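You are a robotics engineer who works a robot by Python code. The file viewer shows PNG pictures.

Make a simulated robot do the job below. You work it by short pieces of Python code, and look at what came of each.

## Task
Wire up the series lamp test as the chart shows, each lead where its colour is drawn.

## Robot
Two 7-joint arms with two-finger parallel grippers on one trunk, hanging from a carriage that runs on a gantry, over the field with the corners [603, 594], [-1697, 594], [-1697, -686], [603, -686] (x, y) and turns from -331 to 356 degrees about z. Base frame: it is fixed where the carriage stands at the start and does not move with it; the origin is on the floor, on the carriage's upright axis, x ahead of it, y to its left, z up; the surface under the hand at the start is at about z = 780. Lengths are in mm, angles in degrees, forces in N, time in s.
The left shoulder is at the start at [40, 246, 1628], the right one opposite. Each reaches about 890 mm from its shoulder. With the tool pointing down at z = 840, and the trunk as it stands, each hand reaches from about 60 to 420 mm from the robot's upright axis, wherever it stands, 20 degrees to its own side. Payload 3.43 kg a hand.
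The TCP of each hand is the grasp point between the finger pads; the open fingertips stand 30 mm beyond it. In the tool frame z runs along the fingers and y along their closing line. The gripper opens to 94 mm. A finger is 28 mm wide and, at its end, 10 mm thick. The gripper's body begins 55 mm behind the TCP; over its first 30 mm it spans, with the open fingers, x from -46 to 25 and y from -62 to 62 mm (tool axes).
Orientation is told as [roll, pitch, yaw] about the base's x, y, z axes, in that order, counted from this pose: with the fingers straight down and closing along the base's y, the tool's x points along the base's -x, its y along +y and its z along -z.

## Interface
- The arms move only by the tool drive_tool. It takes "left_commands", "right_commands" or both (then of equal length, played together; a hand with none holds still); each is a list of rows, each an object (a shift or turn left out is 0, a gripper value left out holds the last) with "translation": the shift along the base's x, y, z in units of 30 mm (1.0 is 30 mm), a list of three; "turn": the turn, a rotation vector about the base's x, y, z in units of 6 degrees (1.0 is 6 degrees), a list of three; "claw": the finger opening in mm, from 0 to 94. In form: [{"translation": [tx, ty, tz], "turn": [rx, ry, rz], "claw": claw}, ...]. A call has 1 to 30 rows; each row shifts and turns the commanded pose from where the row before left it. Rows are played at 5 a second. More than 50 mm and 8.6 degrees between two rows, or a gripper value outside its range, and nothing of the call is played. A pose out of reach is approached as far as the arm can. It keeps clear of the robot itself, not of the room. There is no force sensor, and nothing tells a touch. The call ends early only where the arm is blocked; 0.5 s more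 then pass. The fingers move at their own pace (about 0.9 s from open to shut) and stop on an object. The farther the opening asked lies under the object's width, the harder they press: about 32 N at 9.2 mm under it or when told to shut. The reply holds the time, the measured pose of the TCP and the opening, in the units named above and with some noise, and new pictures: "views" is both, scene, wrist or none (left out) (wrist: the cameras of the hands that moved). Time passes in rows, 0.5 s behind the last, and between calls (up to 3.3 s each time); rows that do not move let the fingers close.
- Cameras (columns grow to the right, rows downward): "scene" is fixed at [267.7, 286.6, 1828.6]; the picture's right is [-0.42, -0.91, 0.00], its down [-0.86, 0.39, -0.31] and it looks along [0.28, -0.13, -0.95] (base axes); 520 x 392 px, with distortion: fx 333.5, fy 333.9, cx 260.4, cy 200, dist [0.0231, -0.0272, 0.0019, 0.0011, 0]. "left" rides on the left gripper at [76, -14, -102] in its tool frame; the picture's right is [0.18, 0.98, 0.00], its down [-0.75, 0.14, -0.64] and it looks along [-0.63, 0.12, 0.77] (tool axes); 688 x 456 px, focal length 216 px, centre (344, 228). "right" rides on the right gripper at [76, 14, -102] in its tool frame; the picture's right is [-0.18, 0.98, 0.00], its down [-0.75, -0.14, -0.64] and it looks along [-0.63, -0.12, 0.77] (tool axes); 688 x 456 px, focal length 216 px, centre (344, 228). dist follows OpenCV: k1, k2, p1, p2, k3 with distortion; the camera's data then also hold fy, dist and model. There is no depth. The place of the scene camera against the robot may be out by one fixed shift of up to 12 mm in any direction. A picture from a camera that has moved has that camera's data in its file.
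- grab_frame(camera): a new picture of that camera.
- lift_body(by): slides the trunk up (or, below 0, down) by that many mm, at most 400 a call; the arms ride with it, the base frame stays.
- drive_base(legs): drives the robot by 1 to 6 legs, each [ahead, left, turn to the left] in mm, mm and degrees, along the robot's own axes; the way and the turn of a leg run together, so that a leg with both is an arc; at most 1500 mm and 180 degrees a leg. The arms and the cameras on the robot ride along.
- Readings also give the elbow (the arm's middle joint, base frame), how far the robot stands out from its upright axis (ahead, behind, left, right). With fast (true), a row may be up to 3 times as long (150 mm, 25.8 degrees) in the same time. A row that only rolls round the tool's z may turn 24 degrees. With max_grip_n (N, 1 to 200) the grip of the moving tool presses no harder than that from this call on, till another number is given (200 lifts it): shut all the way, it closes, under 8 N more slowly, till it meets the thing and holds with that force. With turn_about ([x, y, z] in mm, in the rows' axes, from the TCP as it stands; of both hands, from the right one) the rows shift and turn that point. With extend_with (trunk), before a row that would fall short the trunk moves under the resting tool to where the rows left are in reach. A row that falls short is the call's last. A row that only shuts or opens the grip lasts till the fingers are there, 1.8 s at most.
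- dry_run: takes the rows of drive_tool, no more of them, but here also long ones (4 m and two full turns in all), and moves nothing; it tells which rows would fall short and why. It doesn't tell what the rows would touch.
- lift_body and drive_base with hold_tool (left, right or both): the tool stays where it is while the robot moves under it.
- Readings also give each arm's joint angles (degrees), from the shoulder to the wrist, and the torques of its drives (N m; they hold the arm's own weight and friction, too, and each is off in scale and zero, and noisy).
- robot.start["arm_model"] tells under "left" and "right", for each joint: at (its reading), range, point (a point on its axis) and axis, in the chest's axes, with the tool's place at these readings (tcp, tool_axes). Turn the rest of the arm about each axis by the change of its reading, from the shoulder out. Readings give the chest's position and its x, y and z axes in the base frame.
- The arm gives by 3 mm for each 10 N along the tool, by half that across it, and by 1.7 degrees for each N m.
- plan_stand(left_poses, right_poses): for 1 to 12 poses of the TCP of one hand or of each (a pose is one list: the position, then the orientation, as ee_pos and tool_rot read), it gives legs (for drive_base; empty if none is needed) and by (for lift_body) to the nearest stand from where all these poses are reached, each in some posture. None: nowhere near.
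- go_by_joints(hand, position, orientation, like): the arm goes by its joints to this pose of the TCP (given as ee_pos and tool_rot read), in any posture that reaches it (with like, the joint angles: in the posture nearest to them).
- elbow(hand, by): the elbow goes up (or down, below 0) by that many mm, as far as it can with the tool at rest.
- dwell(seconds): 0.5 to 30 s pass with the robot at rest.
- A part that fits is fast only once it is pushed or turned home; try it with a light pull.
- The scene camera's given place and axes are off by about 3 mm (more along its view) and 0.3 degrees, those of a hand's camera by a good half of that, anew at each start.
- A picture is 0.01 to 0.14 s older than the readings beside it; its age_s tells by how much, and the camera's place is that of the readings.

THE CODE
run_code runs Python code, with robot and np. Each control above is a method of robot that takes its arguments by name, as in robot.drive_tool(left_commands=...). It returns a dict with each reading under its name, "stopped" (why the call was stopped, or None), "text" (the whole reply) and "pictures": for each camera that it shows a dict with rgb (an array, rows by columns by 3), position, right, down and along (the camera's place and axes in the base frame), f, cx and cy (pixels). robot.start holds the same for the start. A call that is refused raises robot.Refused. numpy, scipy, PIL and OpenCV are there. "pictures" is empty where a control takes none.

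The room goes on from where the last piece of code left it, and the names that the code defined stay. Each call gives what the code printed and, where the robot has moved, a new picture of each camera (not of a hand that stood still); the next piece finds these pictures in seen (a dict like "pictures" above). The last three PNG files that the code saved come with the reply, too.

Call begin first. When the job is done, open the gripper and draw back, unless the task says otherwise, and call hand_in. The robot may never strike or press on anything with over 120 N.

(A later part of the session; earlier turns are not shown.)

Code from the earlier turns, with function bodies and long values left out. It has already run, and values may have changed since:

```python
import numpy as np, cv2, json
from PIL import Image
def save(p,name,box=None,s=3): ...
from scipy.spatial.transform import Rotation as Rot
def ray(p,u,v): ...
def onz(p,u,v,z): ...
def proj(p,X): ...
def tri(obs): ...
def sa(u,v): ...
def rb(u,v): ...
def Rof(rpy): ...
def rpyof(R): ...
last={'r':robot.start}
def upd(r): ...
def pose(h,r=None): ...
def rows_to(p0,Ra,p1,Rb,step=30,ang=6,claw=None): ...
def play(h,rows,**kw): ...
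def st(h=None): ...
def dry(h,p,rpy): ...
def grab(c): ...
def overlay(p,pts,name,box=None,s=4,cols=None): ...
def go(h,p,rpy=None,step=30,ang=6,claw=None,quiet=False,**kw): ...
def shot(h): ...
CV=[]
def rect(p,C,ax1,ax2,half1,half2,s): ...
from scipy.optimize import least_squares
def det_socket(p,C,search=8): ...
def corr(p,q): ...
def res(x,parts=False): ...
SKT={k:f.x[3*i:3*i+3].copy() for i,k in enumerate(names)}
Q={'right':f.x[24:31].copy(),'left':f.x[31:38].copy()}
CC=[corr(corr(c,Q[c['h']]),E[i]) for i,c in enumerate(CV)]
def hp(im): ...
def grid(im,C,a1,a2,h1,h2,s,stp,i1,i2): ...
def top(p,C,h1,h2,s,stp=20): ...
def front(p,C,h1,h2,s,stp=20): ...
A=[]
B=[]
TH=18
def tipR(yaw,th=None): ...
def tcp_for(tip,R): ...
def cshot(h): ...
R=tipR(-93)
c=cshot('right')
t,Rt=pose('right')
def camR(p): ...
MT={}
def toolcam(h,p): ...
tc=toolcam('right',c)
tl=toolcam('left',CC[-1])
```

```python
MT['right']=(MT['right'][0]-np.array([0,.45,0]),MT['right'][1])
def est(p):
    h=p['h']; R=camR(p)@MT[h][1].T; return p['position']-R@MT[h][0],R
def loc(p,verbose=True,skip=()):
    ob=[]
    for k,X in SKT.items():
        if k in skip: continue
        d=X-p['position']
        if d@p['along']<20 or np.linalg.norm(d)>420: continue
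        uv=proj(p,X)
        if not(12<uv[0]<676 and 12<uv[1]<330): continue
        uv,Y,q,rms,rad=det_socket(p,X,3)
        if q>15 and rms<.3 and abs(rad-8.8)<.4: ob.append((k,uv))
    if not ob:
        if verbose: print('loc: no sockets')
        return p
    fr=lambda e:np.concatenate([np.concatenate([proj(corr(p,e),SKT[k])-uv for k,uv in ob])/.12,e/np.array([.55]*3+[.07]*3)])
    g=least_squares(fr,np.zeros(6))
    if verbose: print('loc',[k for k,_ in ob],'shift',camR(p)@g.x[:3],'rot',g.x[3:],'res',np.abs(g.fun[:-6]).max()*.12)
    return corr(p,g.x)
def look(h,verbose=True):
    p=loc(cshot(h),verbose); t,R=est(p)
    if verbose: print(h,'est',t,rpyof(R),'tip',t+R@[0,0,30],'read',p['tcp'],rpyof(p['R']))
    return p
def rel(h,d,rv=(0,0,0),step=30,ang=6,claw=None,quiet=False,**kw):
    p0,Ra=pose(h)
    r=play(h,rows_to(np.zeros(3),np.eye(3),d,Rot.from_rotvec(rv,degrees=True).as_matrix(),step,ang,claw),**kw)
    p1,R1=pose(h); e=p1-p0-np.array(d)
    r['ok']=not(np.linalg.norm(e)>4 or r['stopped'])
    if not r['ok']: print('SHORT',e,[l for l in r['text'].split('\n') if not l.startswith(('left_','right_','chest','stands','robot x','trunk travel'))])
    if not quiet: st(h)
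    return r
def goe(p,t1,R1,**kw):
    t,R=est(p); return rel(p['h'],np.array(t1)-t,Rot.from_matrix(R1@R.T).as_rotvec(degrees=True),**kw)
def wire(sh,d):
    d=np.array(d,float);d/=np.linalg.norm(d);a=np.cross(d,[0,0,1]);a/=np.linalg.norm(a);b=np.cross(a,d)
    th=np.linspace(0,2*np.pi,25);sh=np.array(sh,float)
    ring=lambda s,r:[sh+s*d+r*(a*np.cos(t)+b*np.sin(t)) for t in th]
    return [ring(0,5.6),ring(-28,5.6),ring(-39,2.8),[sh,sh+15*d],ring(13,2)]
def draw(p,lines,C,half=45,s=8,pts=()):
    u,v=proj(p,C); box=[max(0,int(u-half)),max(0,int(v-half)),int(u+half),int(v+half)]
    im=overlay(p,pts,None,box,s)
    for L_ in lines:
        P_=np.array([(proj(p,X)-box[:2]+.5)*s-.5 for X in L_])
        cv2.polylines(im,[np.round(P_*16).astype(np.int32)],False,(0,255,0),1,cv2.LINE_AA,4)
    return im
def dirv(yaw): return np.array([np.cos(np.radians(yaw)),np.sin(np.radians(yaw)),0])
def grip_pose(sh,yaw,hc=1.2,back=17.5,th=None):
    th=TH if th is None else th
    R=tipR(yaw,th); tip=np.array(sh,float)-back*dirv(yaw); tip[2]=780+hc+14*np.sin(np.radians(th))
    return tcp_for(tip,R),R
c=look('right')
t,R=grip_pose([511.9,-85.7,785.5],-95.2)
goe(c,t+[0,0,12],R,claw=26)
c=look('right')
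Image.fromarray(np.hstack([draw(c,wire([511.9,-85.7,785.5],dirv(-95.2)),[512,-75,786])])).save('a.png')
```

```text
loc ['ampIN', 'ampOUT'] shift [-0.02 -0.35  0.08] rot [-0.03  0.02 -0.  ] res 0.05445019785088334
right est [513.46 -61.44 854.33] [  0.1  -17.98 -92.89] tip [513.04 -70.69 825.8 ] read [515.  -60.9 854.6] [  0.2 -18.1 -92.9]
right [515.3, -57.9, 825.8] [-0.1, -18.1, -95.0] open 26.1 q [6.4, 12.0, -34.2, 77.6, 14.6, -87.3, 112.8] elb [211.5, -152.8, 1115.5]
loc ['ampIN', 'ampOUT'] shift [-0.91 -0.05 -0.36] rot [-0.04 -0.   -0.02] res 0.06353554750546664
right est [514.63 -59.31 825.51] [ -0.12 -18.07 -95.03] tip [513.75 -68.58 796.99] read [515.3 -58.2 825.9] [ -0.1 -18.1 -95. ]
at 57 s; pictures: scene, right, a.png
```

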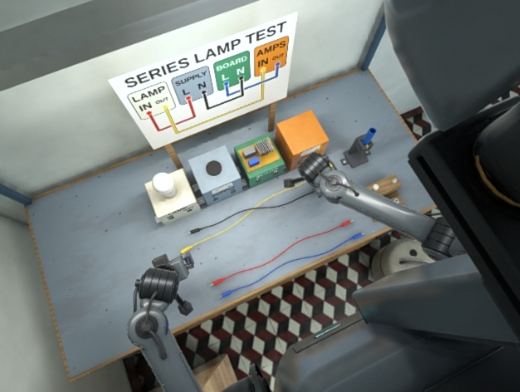

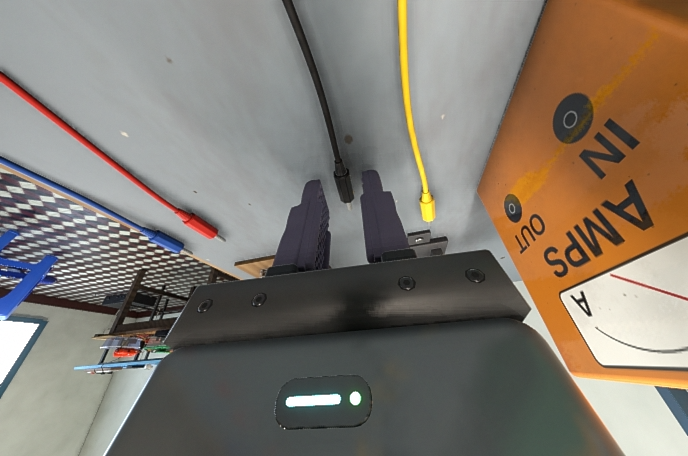

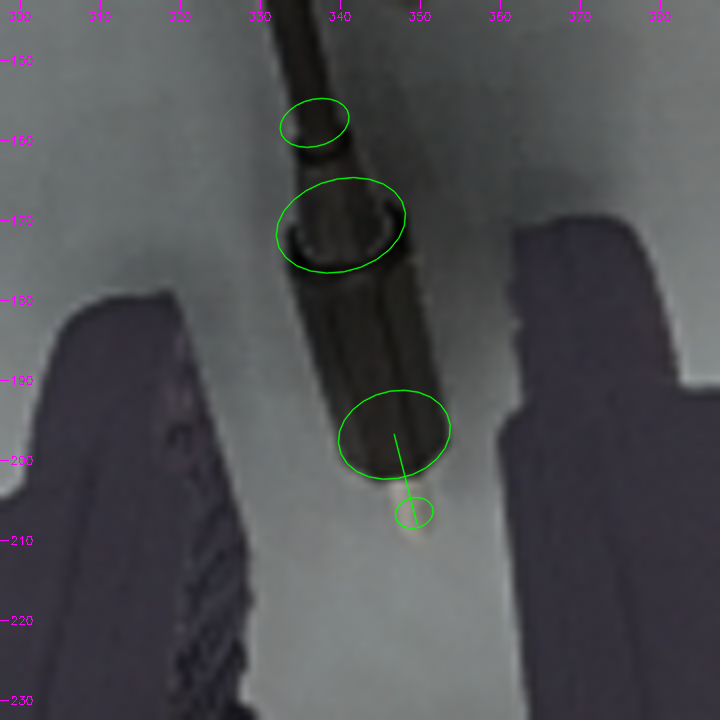

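```python
t,R=grip_pose([511.9,-86,785.5],-95.0)
goe(c,t,R,step=6)
c0=look('right')
r=upd(robot.drive_tool(right_commands=[{'claw':0}])); st('right')
c1=look('right')
rel('right',[0,0,30],step=10)
c2=look('right')
Image.fromarray(np.hstack([overlay(x,[],None,(310,140,380,240),7) for x in(c0,c1,c2)])).save('a.png')
```

```text
right [515.7, -59.2, 814.6] [-0.1, -18.1, -95.0] open 26.1 q [6.7, 11.3, -34.1, 75.1, 14.6, -85.4, 112.8] elb [214.4, -145.1, 1112.5]
loc ['ampIN', 'ampOUT'] shift [ 0.4  -1.35 -0.38] rot [ 0.02  0.02 -0.02] res 0.09527319276267576
right est [514.31 -59.26 814.68] [ -0.18 -18.11 -95.03] tip [513.4  -68.54 786.17] read [515.6 -59.2 814.5] [ -0.1 -18.1 -95. ]
right [515.4, -59.4, 814.5] [0.1, -17.6, -95.0] open 9.8 q [6.3, 11.3, -33.5, 75.5, 14.4, -85.1, 112.5] elb [209.9, -147.5, 1114.1]
loc ['ampIN', 'ampOUT'] shift [-0.35 -1.26 -1.57] rot [-0.02  0.04 -0.07] res 0.13992590983446007
right est [513.99 -59.3  814.59] [  0.06 -17.49 -95.08] tip [513.23 -68.28 785.97] read [515.4 -59.4 814.5] [  0.1 -17.6 -95. ]
right [515.3, -58.0, 845.1] [0.1, -17.6, -95.0] open 9.8 q [5.6, 13.1, -33.8, 82.0, 15.3, -90.1, 111.9] elb [207.7, -156.9, 1117.5]
loc ['ampIN', 'ampOUT'] shift [-0.89 -0.69  0.19] rot [-0.07  0.01 -0.01] res 0.08203579592742472
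right est [514.6  -59.97 843.69] [  0.15 -17.63 -95.24] tip [513.84 -69.03 815.1 ] read [515.2 -58.2 844.7] [  0.1 -17.6 -95. ]
at 61 s; pictures: scene, right, a.png
```

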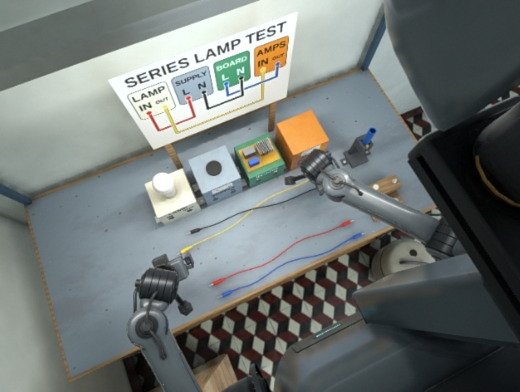

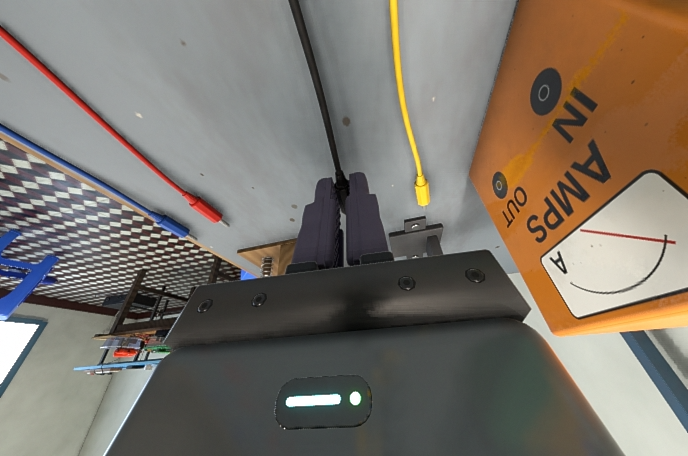

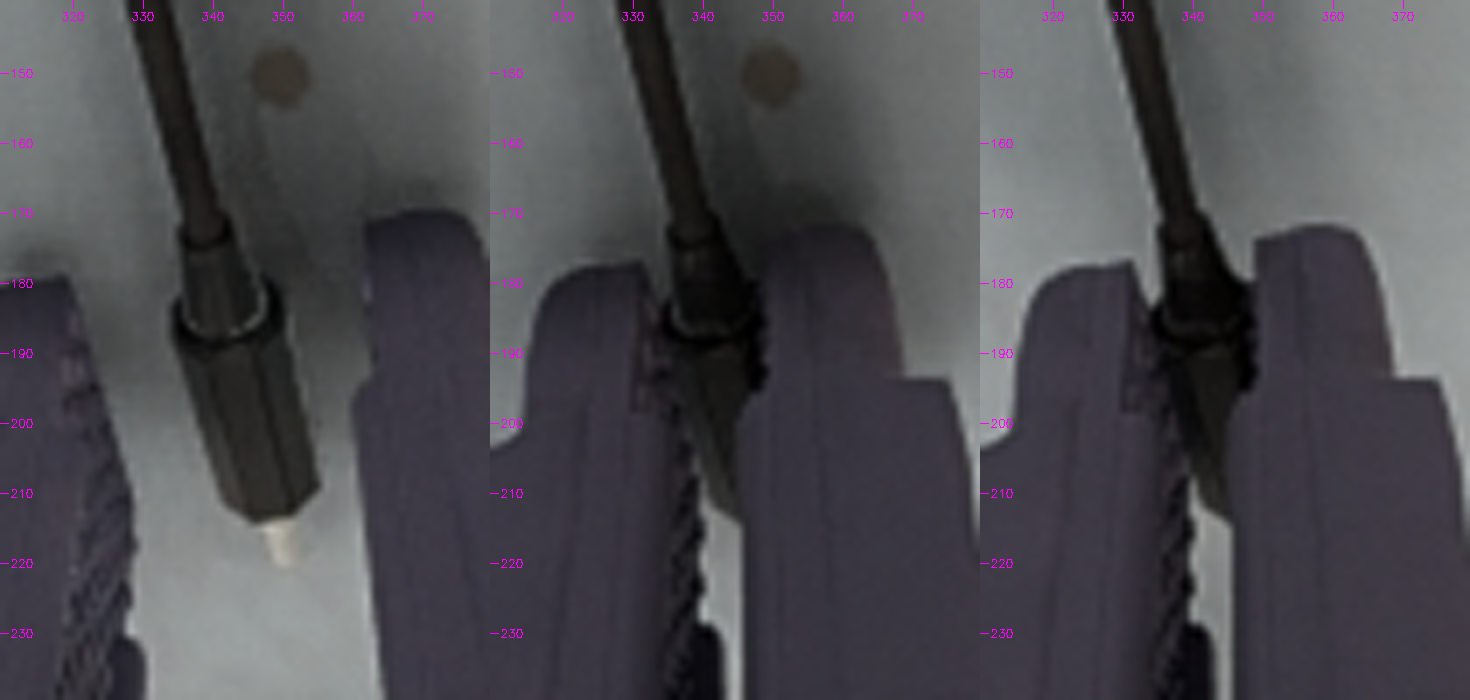

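```python
t,R=est(c1)
HOLD={'right':(R.T@(np.array([511.8,-86,786])-t),R.T@dirv(-95.08))}
HOLD['right'][0][1]=0;HOLD['right'][1][1]=0
print(HOLD)
def ins_pose(h,k,gap,dz=0,dy=0):
    s,d=HOLD[h]; th=np.degrees(np.arctan2(d[2],-d[0]))
    R=Rof([0,-th,0]); 
    yaw=np.degrees(np.arctan2((R@d)[1],(R@d)[0])); R=Rof([0,-th,-yaw])
    return SKT[k]+[-gap,dy,dz]-R@s,R
t,R=ins_pose('right','brdN',45); print(t,rpyof(R))
go('right',[520,10,865],[0,-TH,-45],step=20)
go('right',t,rpyof(R),step=20)
dry('left',[525,190,850],[0,-35,-70])
```

```text
{'right': (array([-16.97,   0.  ,  35.32]), array([-0.95,  0.  ,  0.3 ]))}
[542.62  59.99 850.39] [  0.   -17.49   0.  ]
right [517.9, 8.7, 866.1] [0.1, -18.5, -45.3] open 9.8 q [8.0, 19.3, -45.9, 90.5, -4.4, -82.4, 95.4] elb [215.4, -185.9, 1122.6]
right [545.1, 61.1, 849.1] [0.3, -17.2, 0.1] open 9.8 q [14.3, 18.9, -48.3, 83.9, -25.6, -65.3, 73.6] elb [247.1, -183.9, 1132.8]
every row is in reach
at 65 s; pictures: scene, right
```

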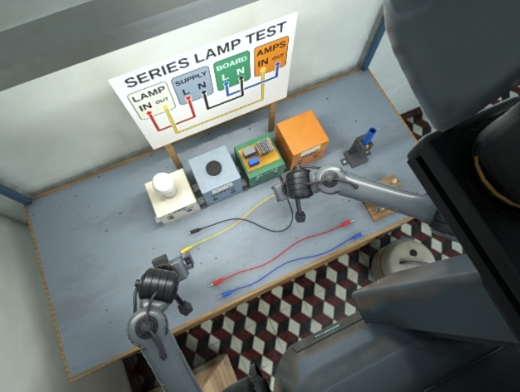

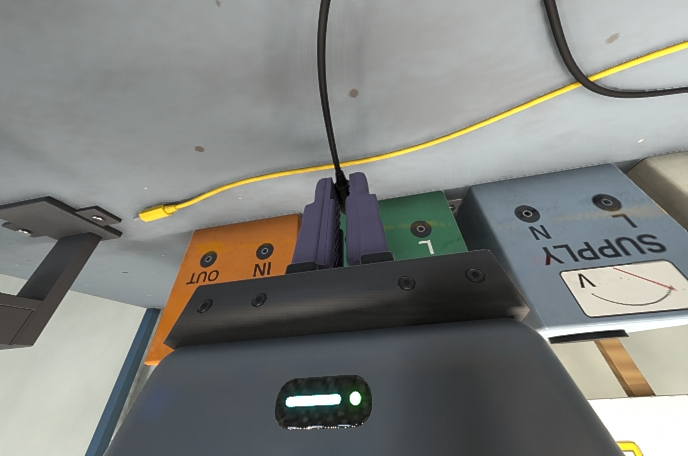

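```python
go('left',[490,320,880],[0,-28,-35]); go('left',[525,195,850],[0,-35,-70])
def held(p):
    t,R=est(p); s,d=HOLD[p['h']]; return t+R@s,R@d
def check(h,k,half=40,s=9,name='a.png'):
    o='left' if h=='right' else 'right'
    a=look(h); b=look(o); sh,d=held(a)
    print('shoulder-socket',sh-SKT[k],'dir',np.degrees(np.arctan2(d[1],d[0])).round(2),np.degrees(np.arcsin(d[2])).round(2),'tip-socket',sh+16*d-SKT[k])
    C=(sh+SKT[k])/2-[8,0,0]
    i1=draw(b,[],C,half,s); i2=draw(b,wire(sh,d),C,half,s,pts=[SKT[k]])
    Image.fromarray(np.hstack([i1,i2])).save(name); return a,b
a,b=check('right','brdN')
```

```text
left [489.2, 317.1, 880.0] [0.1, -28.2, -34.9] open 94.1 q [-15.5, 15.4, -10.0, 102.8, -33.7, -51.5, 14.7] elb [90.6, 480.0, 1118.7]
left [525.7, 197.1, 851.0] [0.0, -35.1, -70.2] open 94.1 q [4.3, 11.3, -21.7, 78.8, -49.2, -38.3, -1.0] elb [201.9, 450.7, 1115.9]
loc ['brdL', 'ampIN', 'ampOUT'] shift [0.04 0.68 0.7 ] rot [-0.03  0.04  0.04] res 0.04592019329609798
right est [544.97  60.73 848.87] [  0.19 -17.28  -0.08] tip [553.88  60.82 820.22] read [544.4  60.1 848.9] [  0.3 -17.2   0. ]
loc ['supL', 'ampIN'] shift [ 0.09 -0.83 -0.13] rot [-0.08  0.01 -0.05] res 0.07710567661959544
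left est [526.02 195.28 850.39] [  0.01 -35.16 -69.96] tip [531.95 179.05 825.87] read [525.6 196.9 851.1] [  0.  -35.2 -70. ]
shoulder-socket [-42.76   0.82  -1.61] dir -0.02 -0.2 tip-socket [-26.76   0.81  -1.67]
at 69 s; pictures: scene, left, a.png
```

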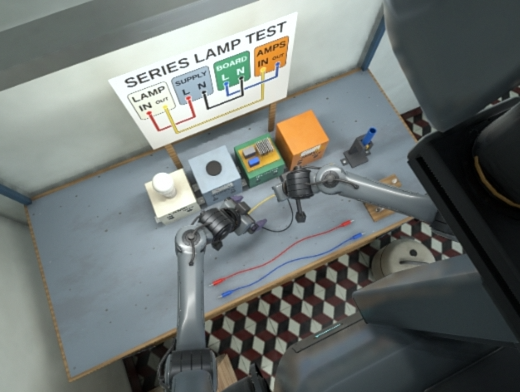

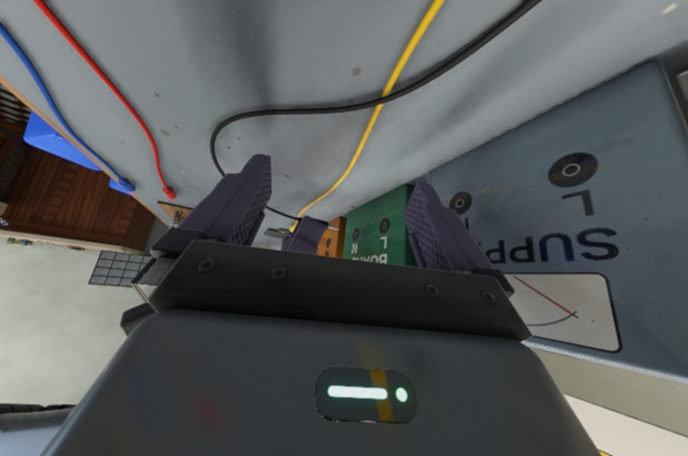

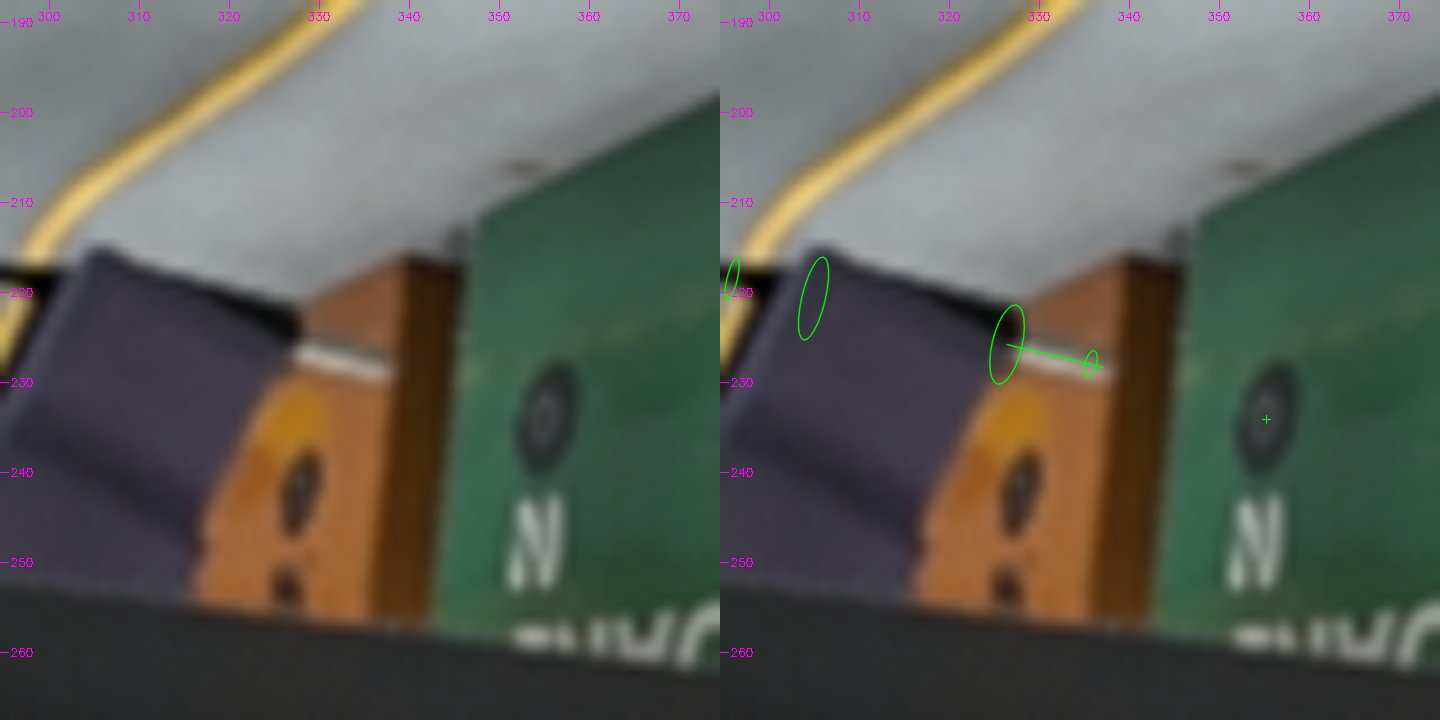

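```python
t,R=ins_pose('right','brdN',20)
goe(a,t,R,step=8)
a,b=check('right','brdN',half=30,s=12)
```

```text
right [567.5, 58.9, 851.3] [0.0, -17.6, -0.1] open 9.8 q [16.6, 17.3, -47.3, 80.4, -25.9, -64.4, 72.4] elb [262.6, -174.7, 1136.3]
loc ['supN', 'brdL', 'ampIN', 'ampOUT'] shift [-0.19 -0.18 -0.61] rot [ 0.03 -0.02 -0.03] res 0.04930349357661612
right est [567.87  60.53 850.92] [ -0.02 -17.62  -0.06] tip [576.96  60.51 822.32] read [567.   58.7 851.1] [  0.  -17.6  -0.1]
loc ['supL'] shift [-0.14 -0.64  0.02] rot [-0.01 -0.03 -0.  ] res 0.010397305895025966
left est [525.29 195.28 850.3 ] [  0.04 -35.08 -70.02] tip [531.2  179.08 825.75] read [525.2 196.7 851. ] [  0.  -35.2 -70. ]
shoulder-socket [-19.68   0.49   0.59] dir -0.07 0.13 tip-socket [-3.68  0.47  0.63]
at 71 s; pictures: scene, right, a.png
```

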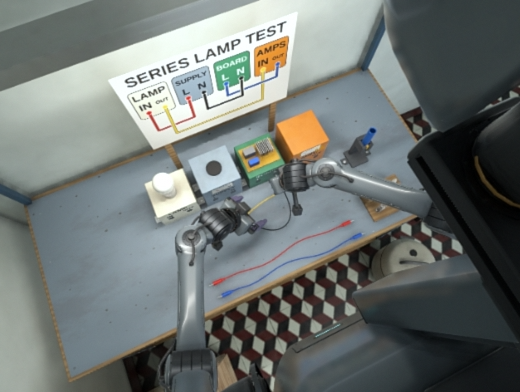

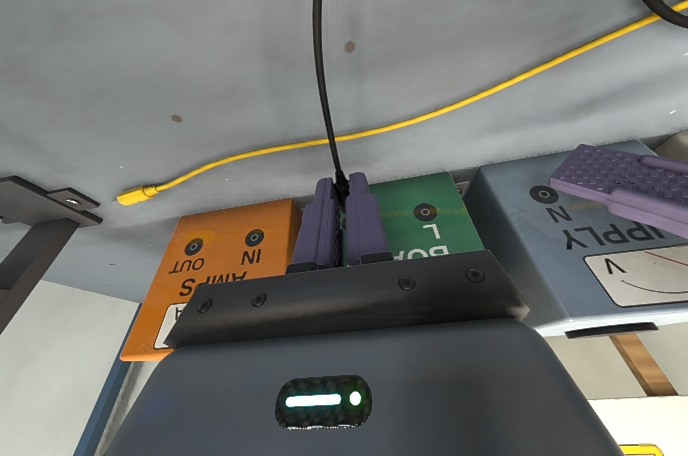

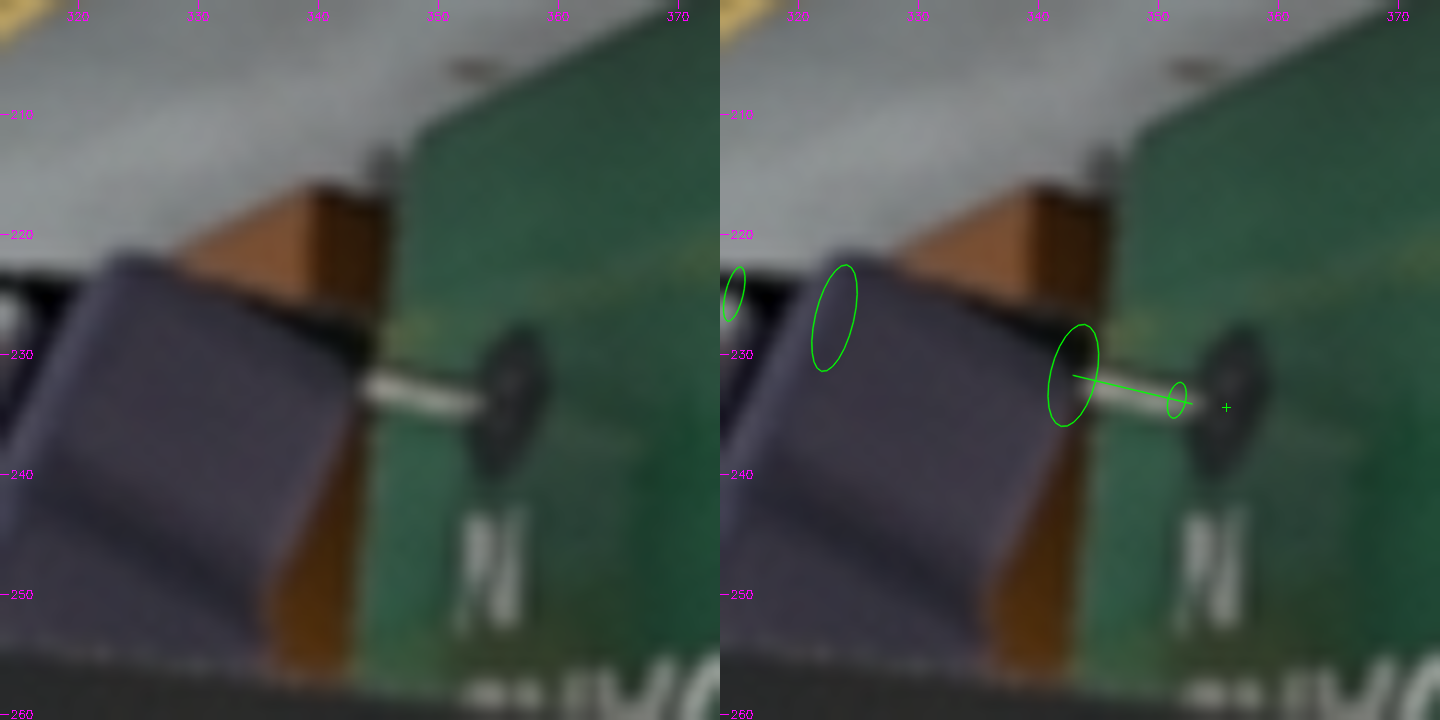

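```python
def probe(h,k):
    a=loc(cshot(h),False); sh,d=held(a); print('  sh-sock',sh-SKT[k],'dir',np.degrees(np.arctan2(d[1],d[0])).round(2),np.degrees(np.arcsin(d[2])).round(2),'tq',last['r'][h+'_joint torques'],'open',last['r'][h+'_opening']); return a
rel('right',[1,-.5,-.4],quiet=True); probe('right','brdN')
rel('right',[4,0,0],step=2,quiet=True); probe('right','brdN')
rel('right',[3,0,0],step=2,quiet=True); probe('right','brdN')
a,b=check('right','brdN',half=30,s=12)
```

```text
sh-sock [-18.97  -0.06   0.38] dir -0.02 0.22 tq [9.39, -1.8, 3.66, 7.22, 0.53, 0.25, -0.03] open 9.8
  sh-sock [-15.24  -0.15  -0.15] dir -0.06 0.21 tq [9.54, -1.45, 3.65, 7.22, 0.55, 0.25, -0.03] open 9.8
  sh-sock [-13.33   0.21   0.1 ] dir 0.04 0.0 tq [9.91, -0.77, 4.35, 6.76, 0.72, 0.15, -0.03] open 9.8
loc ['supN', 'brdL', 'ampIN', 'ampOUT'] shift [ 0.21  0.04 -0.06] rot [-0.01  0.01 -0.03] res 0.029190530205198684
right est [574.95  60.24 850.67] [  0.05 -17.52   0.03] tip [583.98  60.27 822.06] read [575.5  60.8 851.7] [  0.1 -17.6  -0. ]
loc ['supL'] shift [-0.15 -0.74  0.05] rot [-0.01 -0.03  0.  ] res 0.011837371309525224
left est [525.17 195.47 850.31] [  0.04 -35.08 -70.03] tip [531.08 179.28 825.75] read [526.2 196.7 851.1] [  0.1 -35.1 -70. ]
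shoulder-socket [-12.65   0.29   0.29] dir 0.05 0.03 tip-socket [3.34 0.3  0.3 ]
at 74 s; pictures: scene, right, a.png
```

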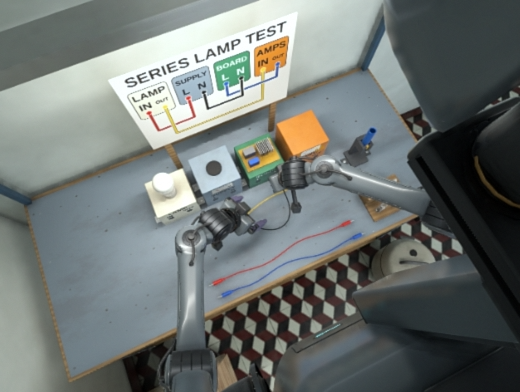

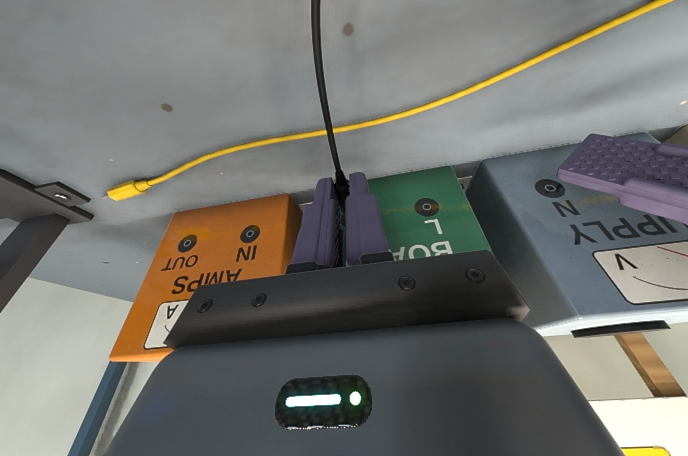

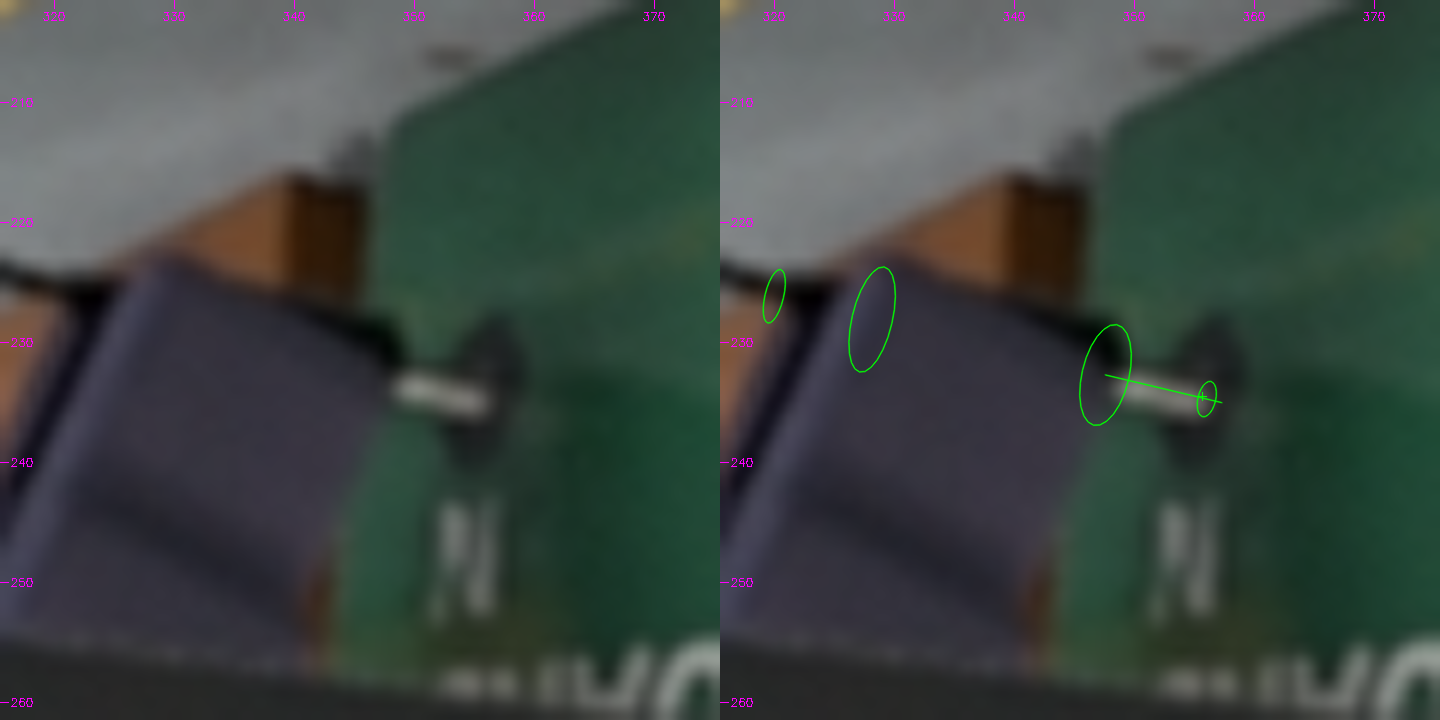

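```python
for i in range(4):
    rel('right',[3,0,0],step=1.5,quiet=True); probe('right','brdN')
a,b=check('right','brdN',half=30,s=12)
```

```text
sh-sock [-11.19   0.28   0.27] dir 0.04 -0.01 tq [10.48, -1.39, 4.74, 6.92, 0.8, 0.27, -0.03] open 9.8
  sh-sock [-7.43  0.21  0.3 ] dir 0.26 -0.04 tq [10.39, -0.59, 4.71, 6.48, 0.79, 0.12, -0.01] open 9.8
  sh-sock [-6.25  0.19  0.31] dir 0.27 -0.11 tq [11.2, -0.98, 5.29, 6.55, 1.0, 0.26, 0.0] open 9.8
  sh-sock [-4.82  0.05 -0.75] dir 0.29 -0.4 tq [12.59, -1.3, 6.07, 6.85, 1.37, 0.53, -0.04] open 9.8
loc ['supN', 'brdL', 'ampIN', 'ampOUT'] shift [ 0.16  0.8  -0.58] rot [ 0.02 -0.01 -0.  ] res 0.060053759339211865
right est [583.01  59.99 849.81] [ -0.14 -17.09   0.32] tip [591.83  59.97 821.13] read [582.9  60.  850. ] [ -0.2 -17.1   0.3]
loc ['supL'] shift [-0.15 -0.73  0.05] rot [-0.01 -0.03  0.  ] res 0.011536831575085671
left est [525.24 194.87 850.38] [ -0.03 -35.07 -70.  ] tip [531.12 178.67 825.83] read [525.2 194.5 849.6] [ -0.  -35.1 -70. ]
shoulder-socket [-4.81  0.07 -0.77] dir 0.28 -0.4 tip-socket [11.19  0.14 -0.88]
at 79 s; pictures: scene, right, a.png
```

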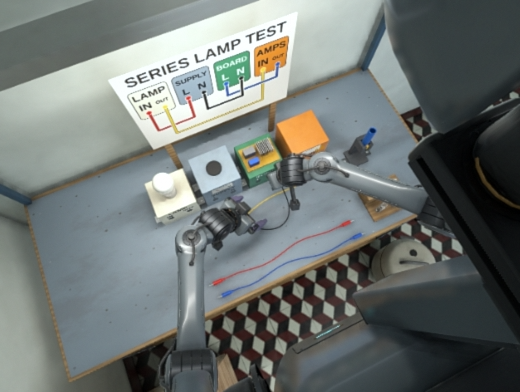

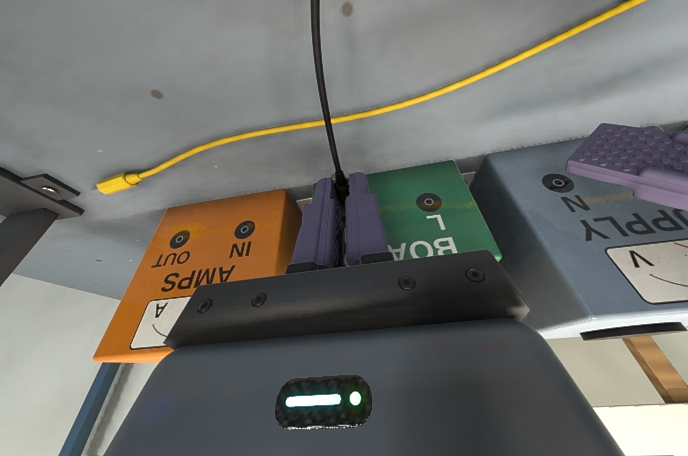

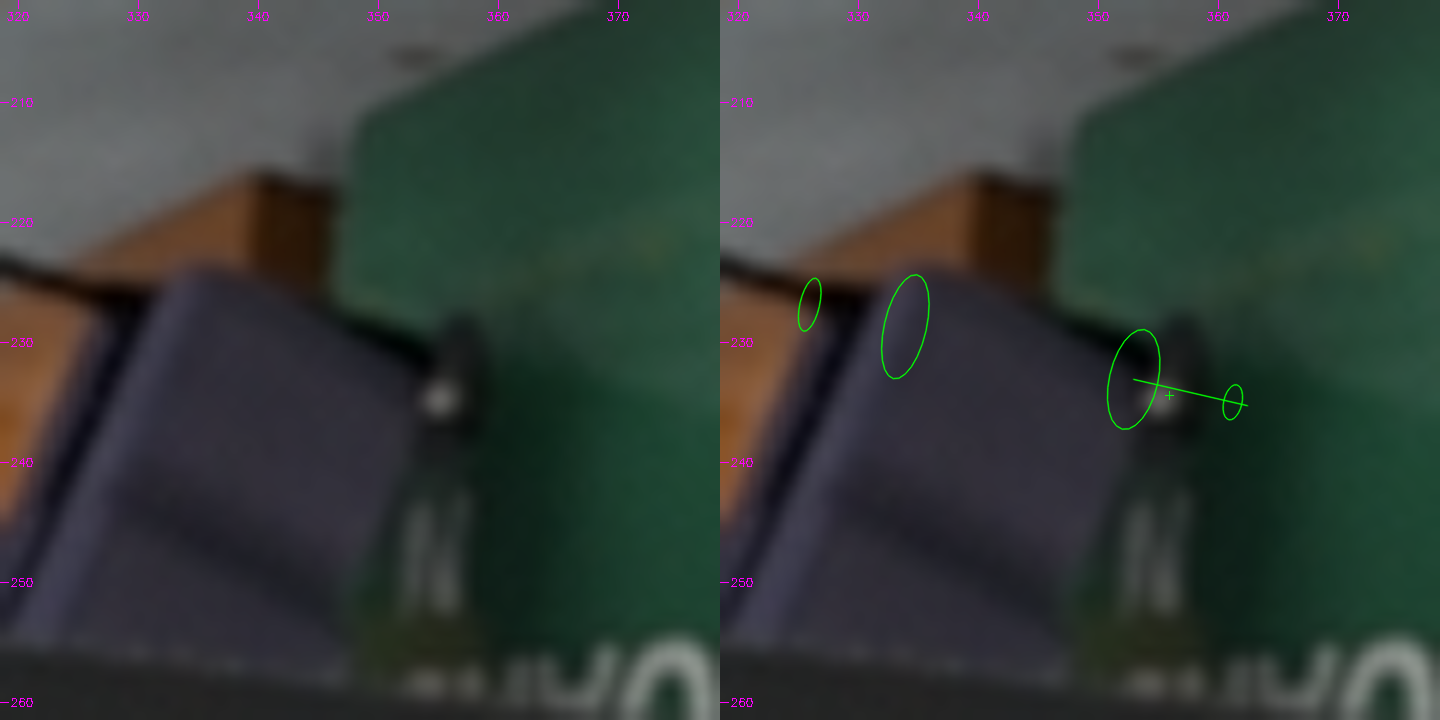

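```python
AM=robot.start['arm_model']
def jac(h,q):
    m=AM[h];pts=np.array(m['point'],float);ax=np.array(m['axis'],float);tcp=np.array(m['tcp'],float)+np.array(m['tool_axes'][2])*30
    for i in range(7):
        R=Rot.from_rotvec(ax[i]/np.linalg.norm(ax[i])*np.radians(q[i]-m['at'][i])).as_matrix()
        tcp=pts[i]+R@(tcp-pts[i])
        for j in range(i+1,7): pts[j]=pts[i]+R@(pts[j]-pts[i]);ax[j]=R@ax[j]
    return np.array([np.cross(ax[i],tcp-pts[i])/1000 for i in range(7)])
TQ0={'right':np.array([9.45,-1.6,3.65,7.22,.54,.25,-.03])}
def force(h):
    r=last['r'];J=jac(h,r[h+'_joint angles']);w=1/np.array([.4,.4,.25,.25,.08,.08,.05])
    return np.linalg.lstsq(J*w[:,None],(np.array(r[h+'_joint torques'])-TQ0[h])*w,rcond=None)[0]
def probe(h,k):
    a=loc(cshot(h),False); sh,d=held(a); F=force(h)
    print('  sh-sock',sh-SKT[k],'dir',np.degrees(np.arctan2(d[1],d[0])).round(2),np.degrees(np.arcsin(d[2])).round(2),'F',F.round(1),'open',last['r'][h+'_opening']); return a,sh-SKT[k],F
probe('right','brdN')
for i in range(3):
    rel('right',[3,0,0],step=1.5,quiet=True); _,e,F=probe('right','brdN')
    if F[0]>18: break
a,b=check('right','brdN',half=30,s=12)
```

```text
sh-sock [-4.76  0.06 -0.77] dir 0.27 -0.41 F [ 6.3 -0.5 -1.8] open 9.8
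  sh-sock [-1.93  0.15 -0.7 ] dir 0.18 -0.56 F [ 6.3 -0.6 -1. ] open 9.8
  sh-sock [-0.18  0.07 -0.81] dir 0.25 -0.45 F [ 7.2 -1.1 -2.6] open 9.8
  sh-sock [-0.13  0.17 -1.04] dir 0.25 -0.85 F [10.7 -1.  -2.6] open 9.8
loc ['supN', 'brdL', 'ampIN', 'ampOUT'] shift [-0.1  -1.07  0.08] rot [ 0.   -0.03  0.04] res 0.056003272530858794
right est [587.93  60.12 849.76] [ -0.18 -16.63   0.31] tip [596.51  60.07 821.01] read [586.7  61.  850.4] [ -0.2 -16.8   0.4]
loc ['supL', 'ampOUT'] shift [ 0.1  -0.83 -0.14] rot [-0.09  0.03 -0.06] res 0.089449532320657
left est [525.99 195.1  849.96] [ -0.14 -35.11 -69.85] tip [531.86 178.88 825.42] read [525.7 196.2 849.2] [ -0.  -35.1 -69.9]
shoulder-socket [-0.13  0.16 -1.03] dir 0.26 -0.86 tip-socket [15.87  0.23 -1.27]
at 83 s; pictures: scene, right, a.png
```

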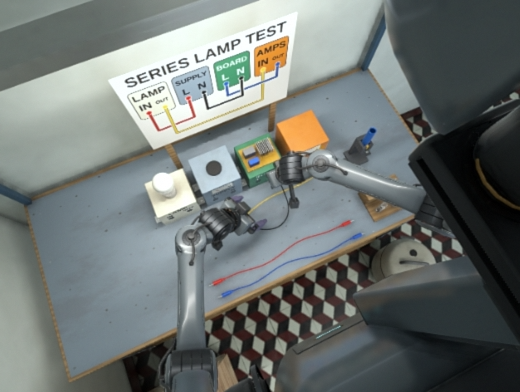

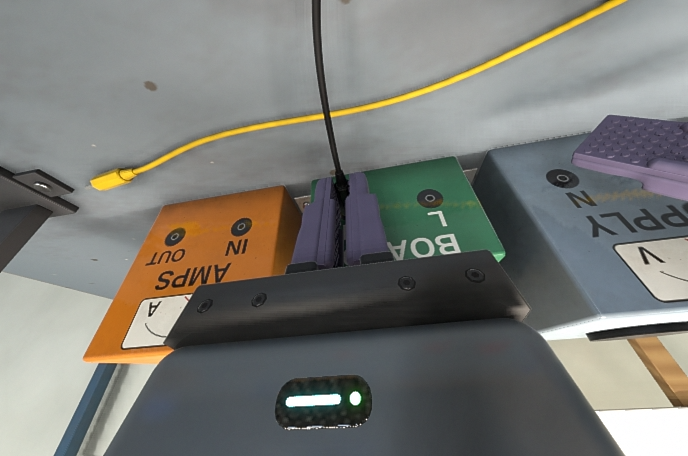

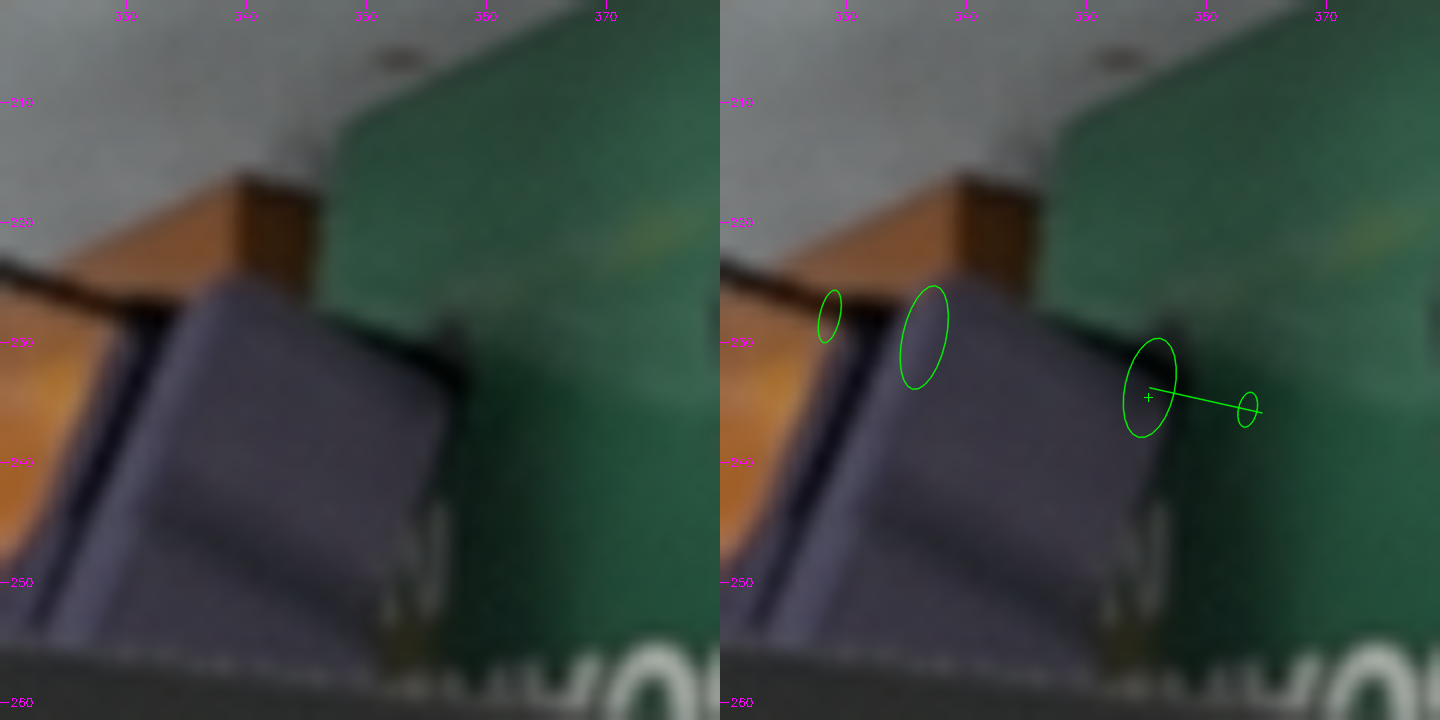

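```python
rel('right',[3,0,0],step=1.5,quiet=True); probe('right','brdN')
for i in range(7):
    rel('right',[-2.5,0,0],step=2.5,quiet=True); _,e,F=probe('right','brdN')
    if F[0]<-1: break
```

```text
sh-sock [-0.02  0.16 -1.52] dir 0.39 -1.23 F [14.6 -1.1 -4.3] open 9.8
  sh-sock [-0.01  0.15 -1.56] dir 0.28 -1.15 F [13.2 -0.4 -3.7] open 9.8
SHORT [ 4.5 -1.4 -0.4] ['t: 85.5', "right joints allow a turn about the tool's z of: [140.0, -340.0]"]
  sh-sock [-0.02  0.24 -1.62] dir 0.15 -0.96 F [ 8.6  0.  -1.6] open 9.8
  sh-sock [-0.06  0.16 -1.61] dir 0.13 -0.73 F [ 5.7 -0.1 -0.6] open 9.8
  sh-sock [-0.07  0.16 -1.64] dir 0.1 -0.52 F [ 2.8 -0.3  0.4] open 9.8
  sh-sock [-0.08  0.08 -1.43] dir 0.1 -0.15 F [-0.1 -0.3  2.2] open 9.8
  sh-sock [-0.21  0.11 -0.4 ] dir 0.08 0.26 F [-3.7 -0.8  2.1] open 9.8
at 89 s; pictures: scene, left
```

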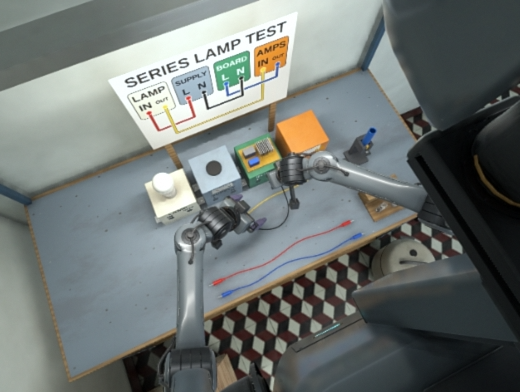

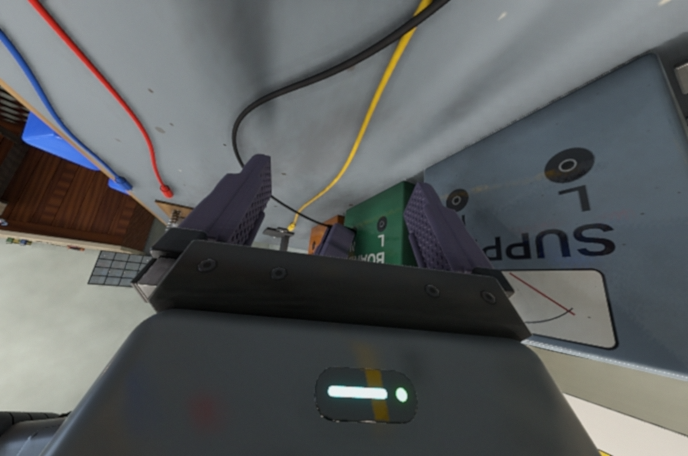

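```python
def rel(h,d,rv=(0,0,0),step=30,ang=6,claw=None,quiet=False,tol=6,**kw):
    p0,Ra=pose(h)
    r=play(h,rows_to(np.zeros(3),np.eye(3),d,Rot.from_rotvec(rv,degrees=True).as_matrix(),step,ang,claw),**kw)
    p1,R1=pose(h); e=p1-p0-np.array(d)
    r['ok']=not(np.linalg.norm(e)>tol or r['stopped'] or 'out of reach' in r['text'])
    if not r['ok']: print('SHORT',e,[l for l in r['text'].split('\n') if not l.startswith(('left_','right_','chest','stands','robot x','trunk travel'))])
    if not quiet: st(h)
    return r
def claw(h,w): 
    r=upd(robot.drive_tool(**{h+'_commands':[{'claw':w}]})); print(h,'opening',r[h+'_opening'])
rel('right',[11,0,0],step=2.5,quiet=True,tol=99); probe('right','brdN')
rel('right',[-7,0,0],step=2.5,quiet=True,tol=99); probe('right','brdN')
claw('right',26); a,_,_=probe('right','brdN')
rel('right',[-12,0,35],step=10)
a=look('right');b=look('left')
Image.fromarray(np.hstack([draw(p,wire(SKT['brdN'],[1,0,0]),SKT['brdN']-[15,0,0],36,10) for p in(a,b)])).save('a.png')
```

```text
sh-sock [ 0.02  0.12 -0.89] dir 0.26 -0.75 F [ 9.7  0.2 -2.5] open 9.8
  sh-sock [-0.03  0.23 -0.95] dir 0.11 -0.3 F [ 1.2 -0.5  1.6] open 9.8
right opening 26.0
  sh-sock [ 1.   -0.25 -0.57] dir 0.11 0.07 F [ 0.4 -0.  -0.5] open 26.0
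right [575.6, 59.2, 885.6] [-0.2, -17.5, 0.2] open 26.0 q [15.7, 16.2, -41.4, 84.7, -32.3, -69.5, 73.1] elb [259.5, -173.6, 1132.8]
loc ['supN', 'brdL', 'ampIN', 'ampOUT'] shift [ 0.77 -0.25 -0.06] rot [-0.03  0.01  0.  ] res 0.05815263705275697
right est [575.87  59.72 885.35] [ -0.19 -17.48   0.14] tip [584.88  59.64 856.74] read [575.5  60.  885.6] [ -0.2 -17.5   0.2]
loc ['supL', 'ampOUT'] shift [-0.64 -0.44 -0.08] rot [-0.11 -0.05 -0.07] res 0.11607173134078153
left est [526.36 194.77 850.23] [ -0.06 -35.16 -69.91] tip [532.26 178.54 825.7 ] read [526.4 195.5 850.4] [  0.1 -35.3 -70. ]
at 95 s; pictures: scene, right, left, a.png
```

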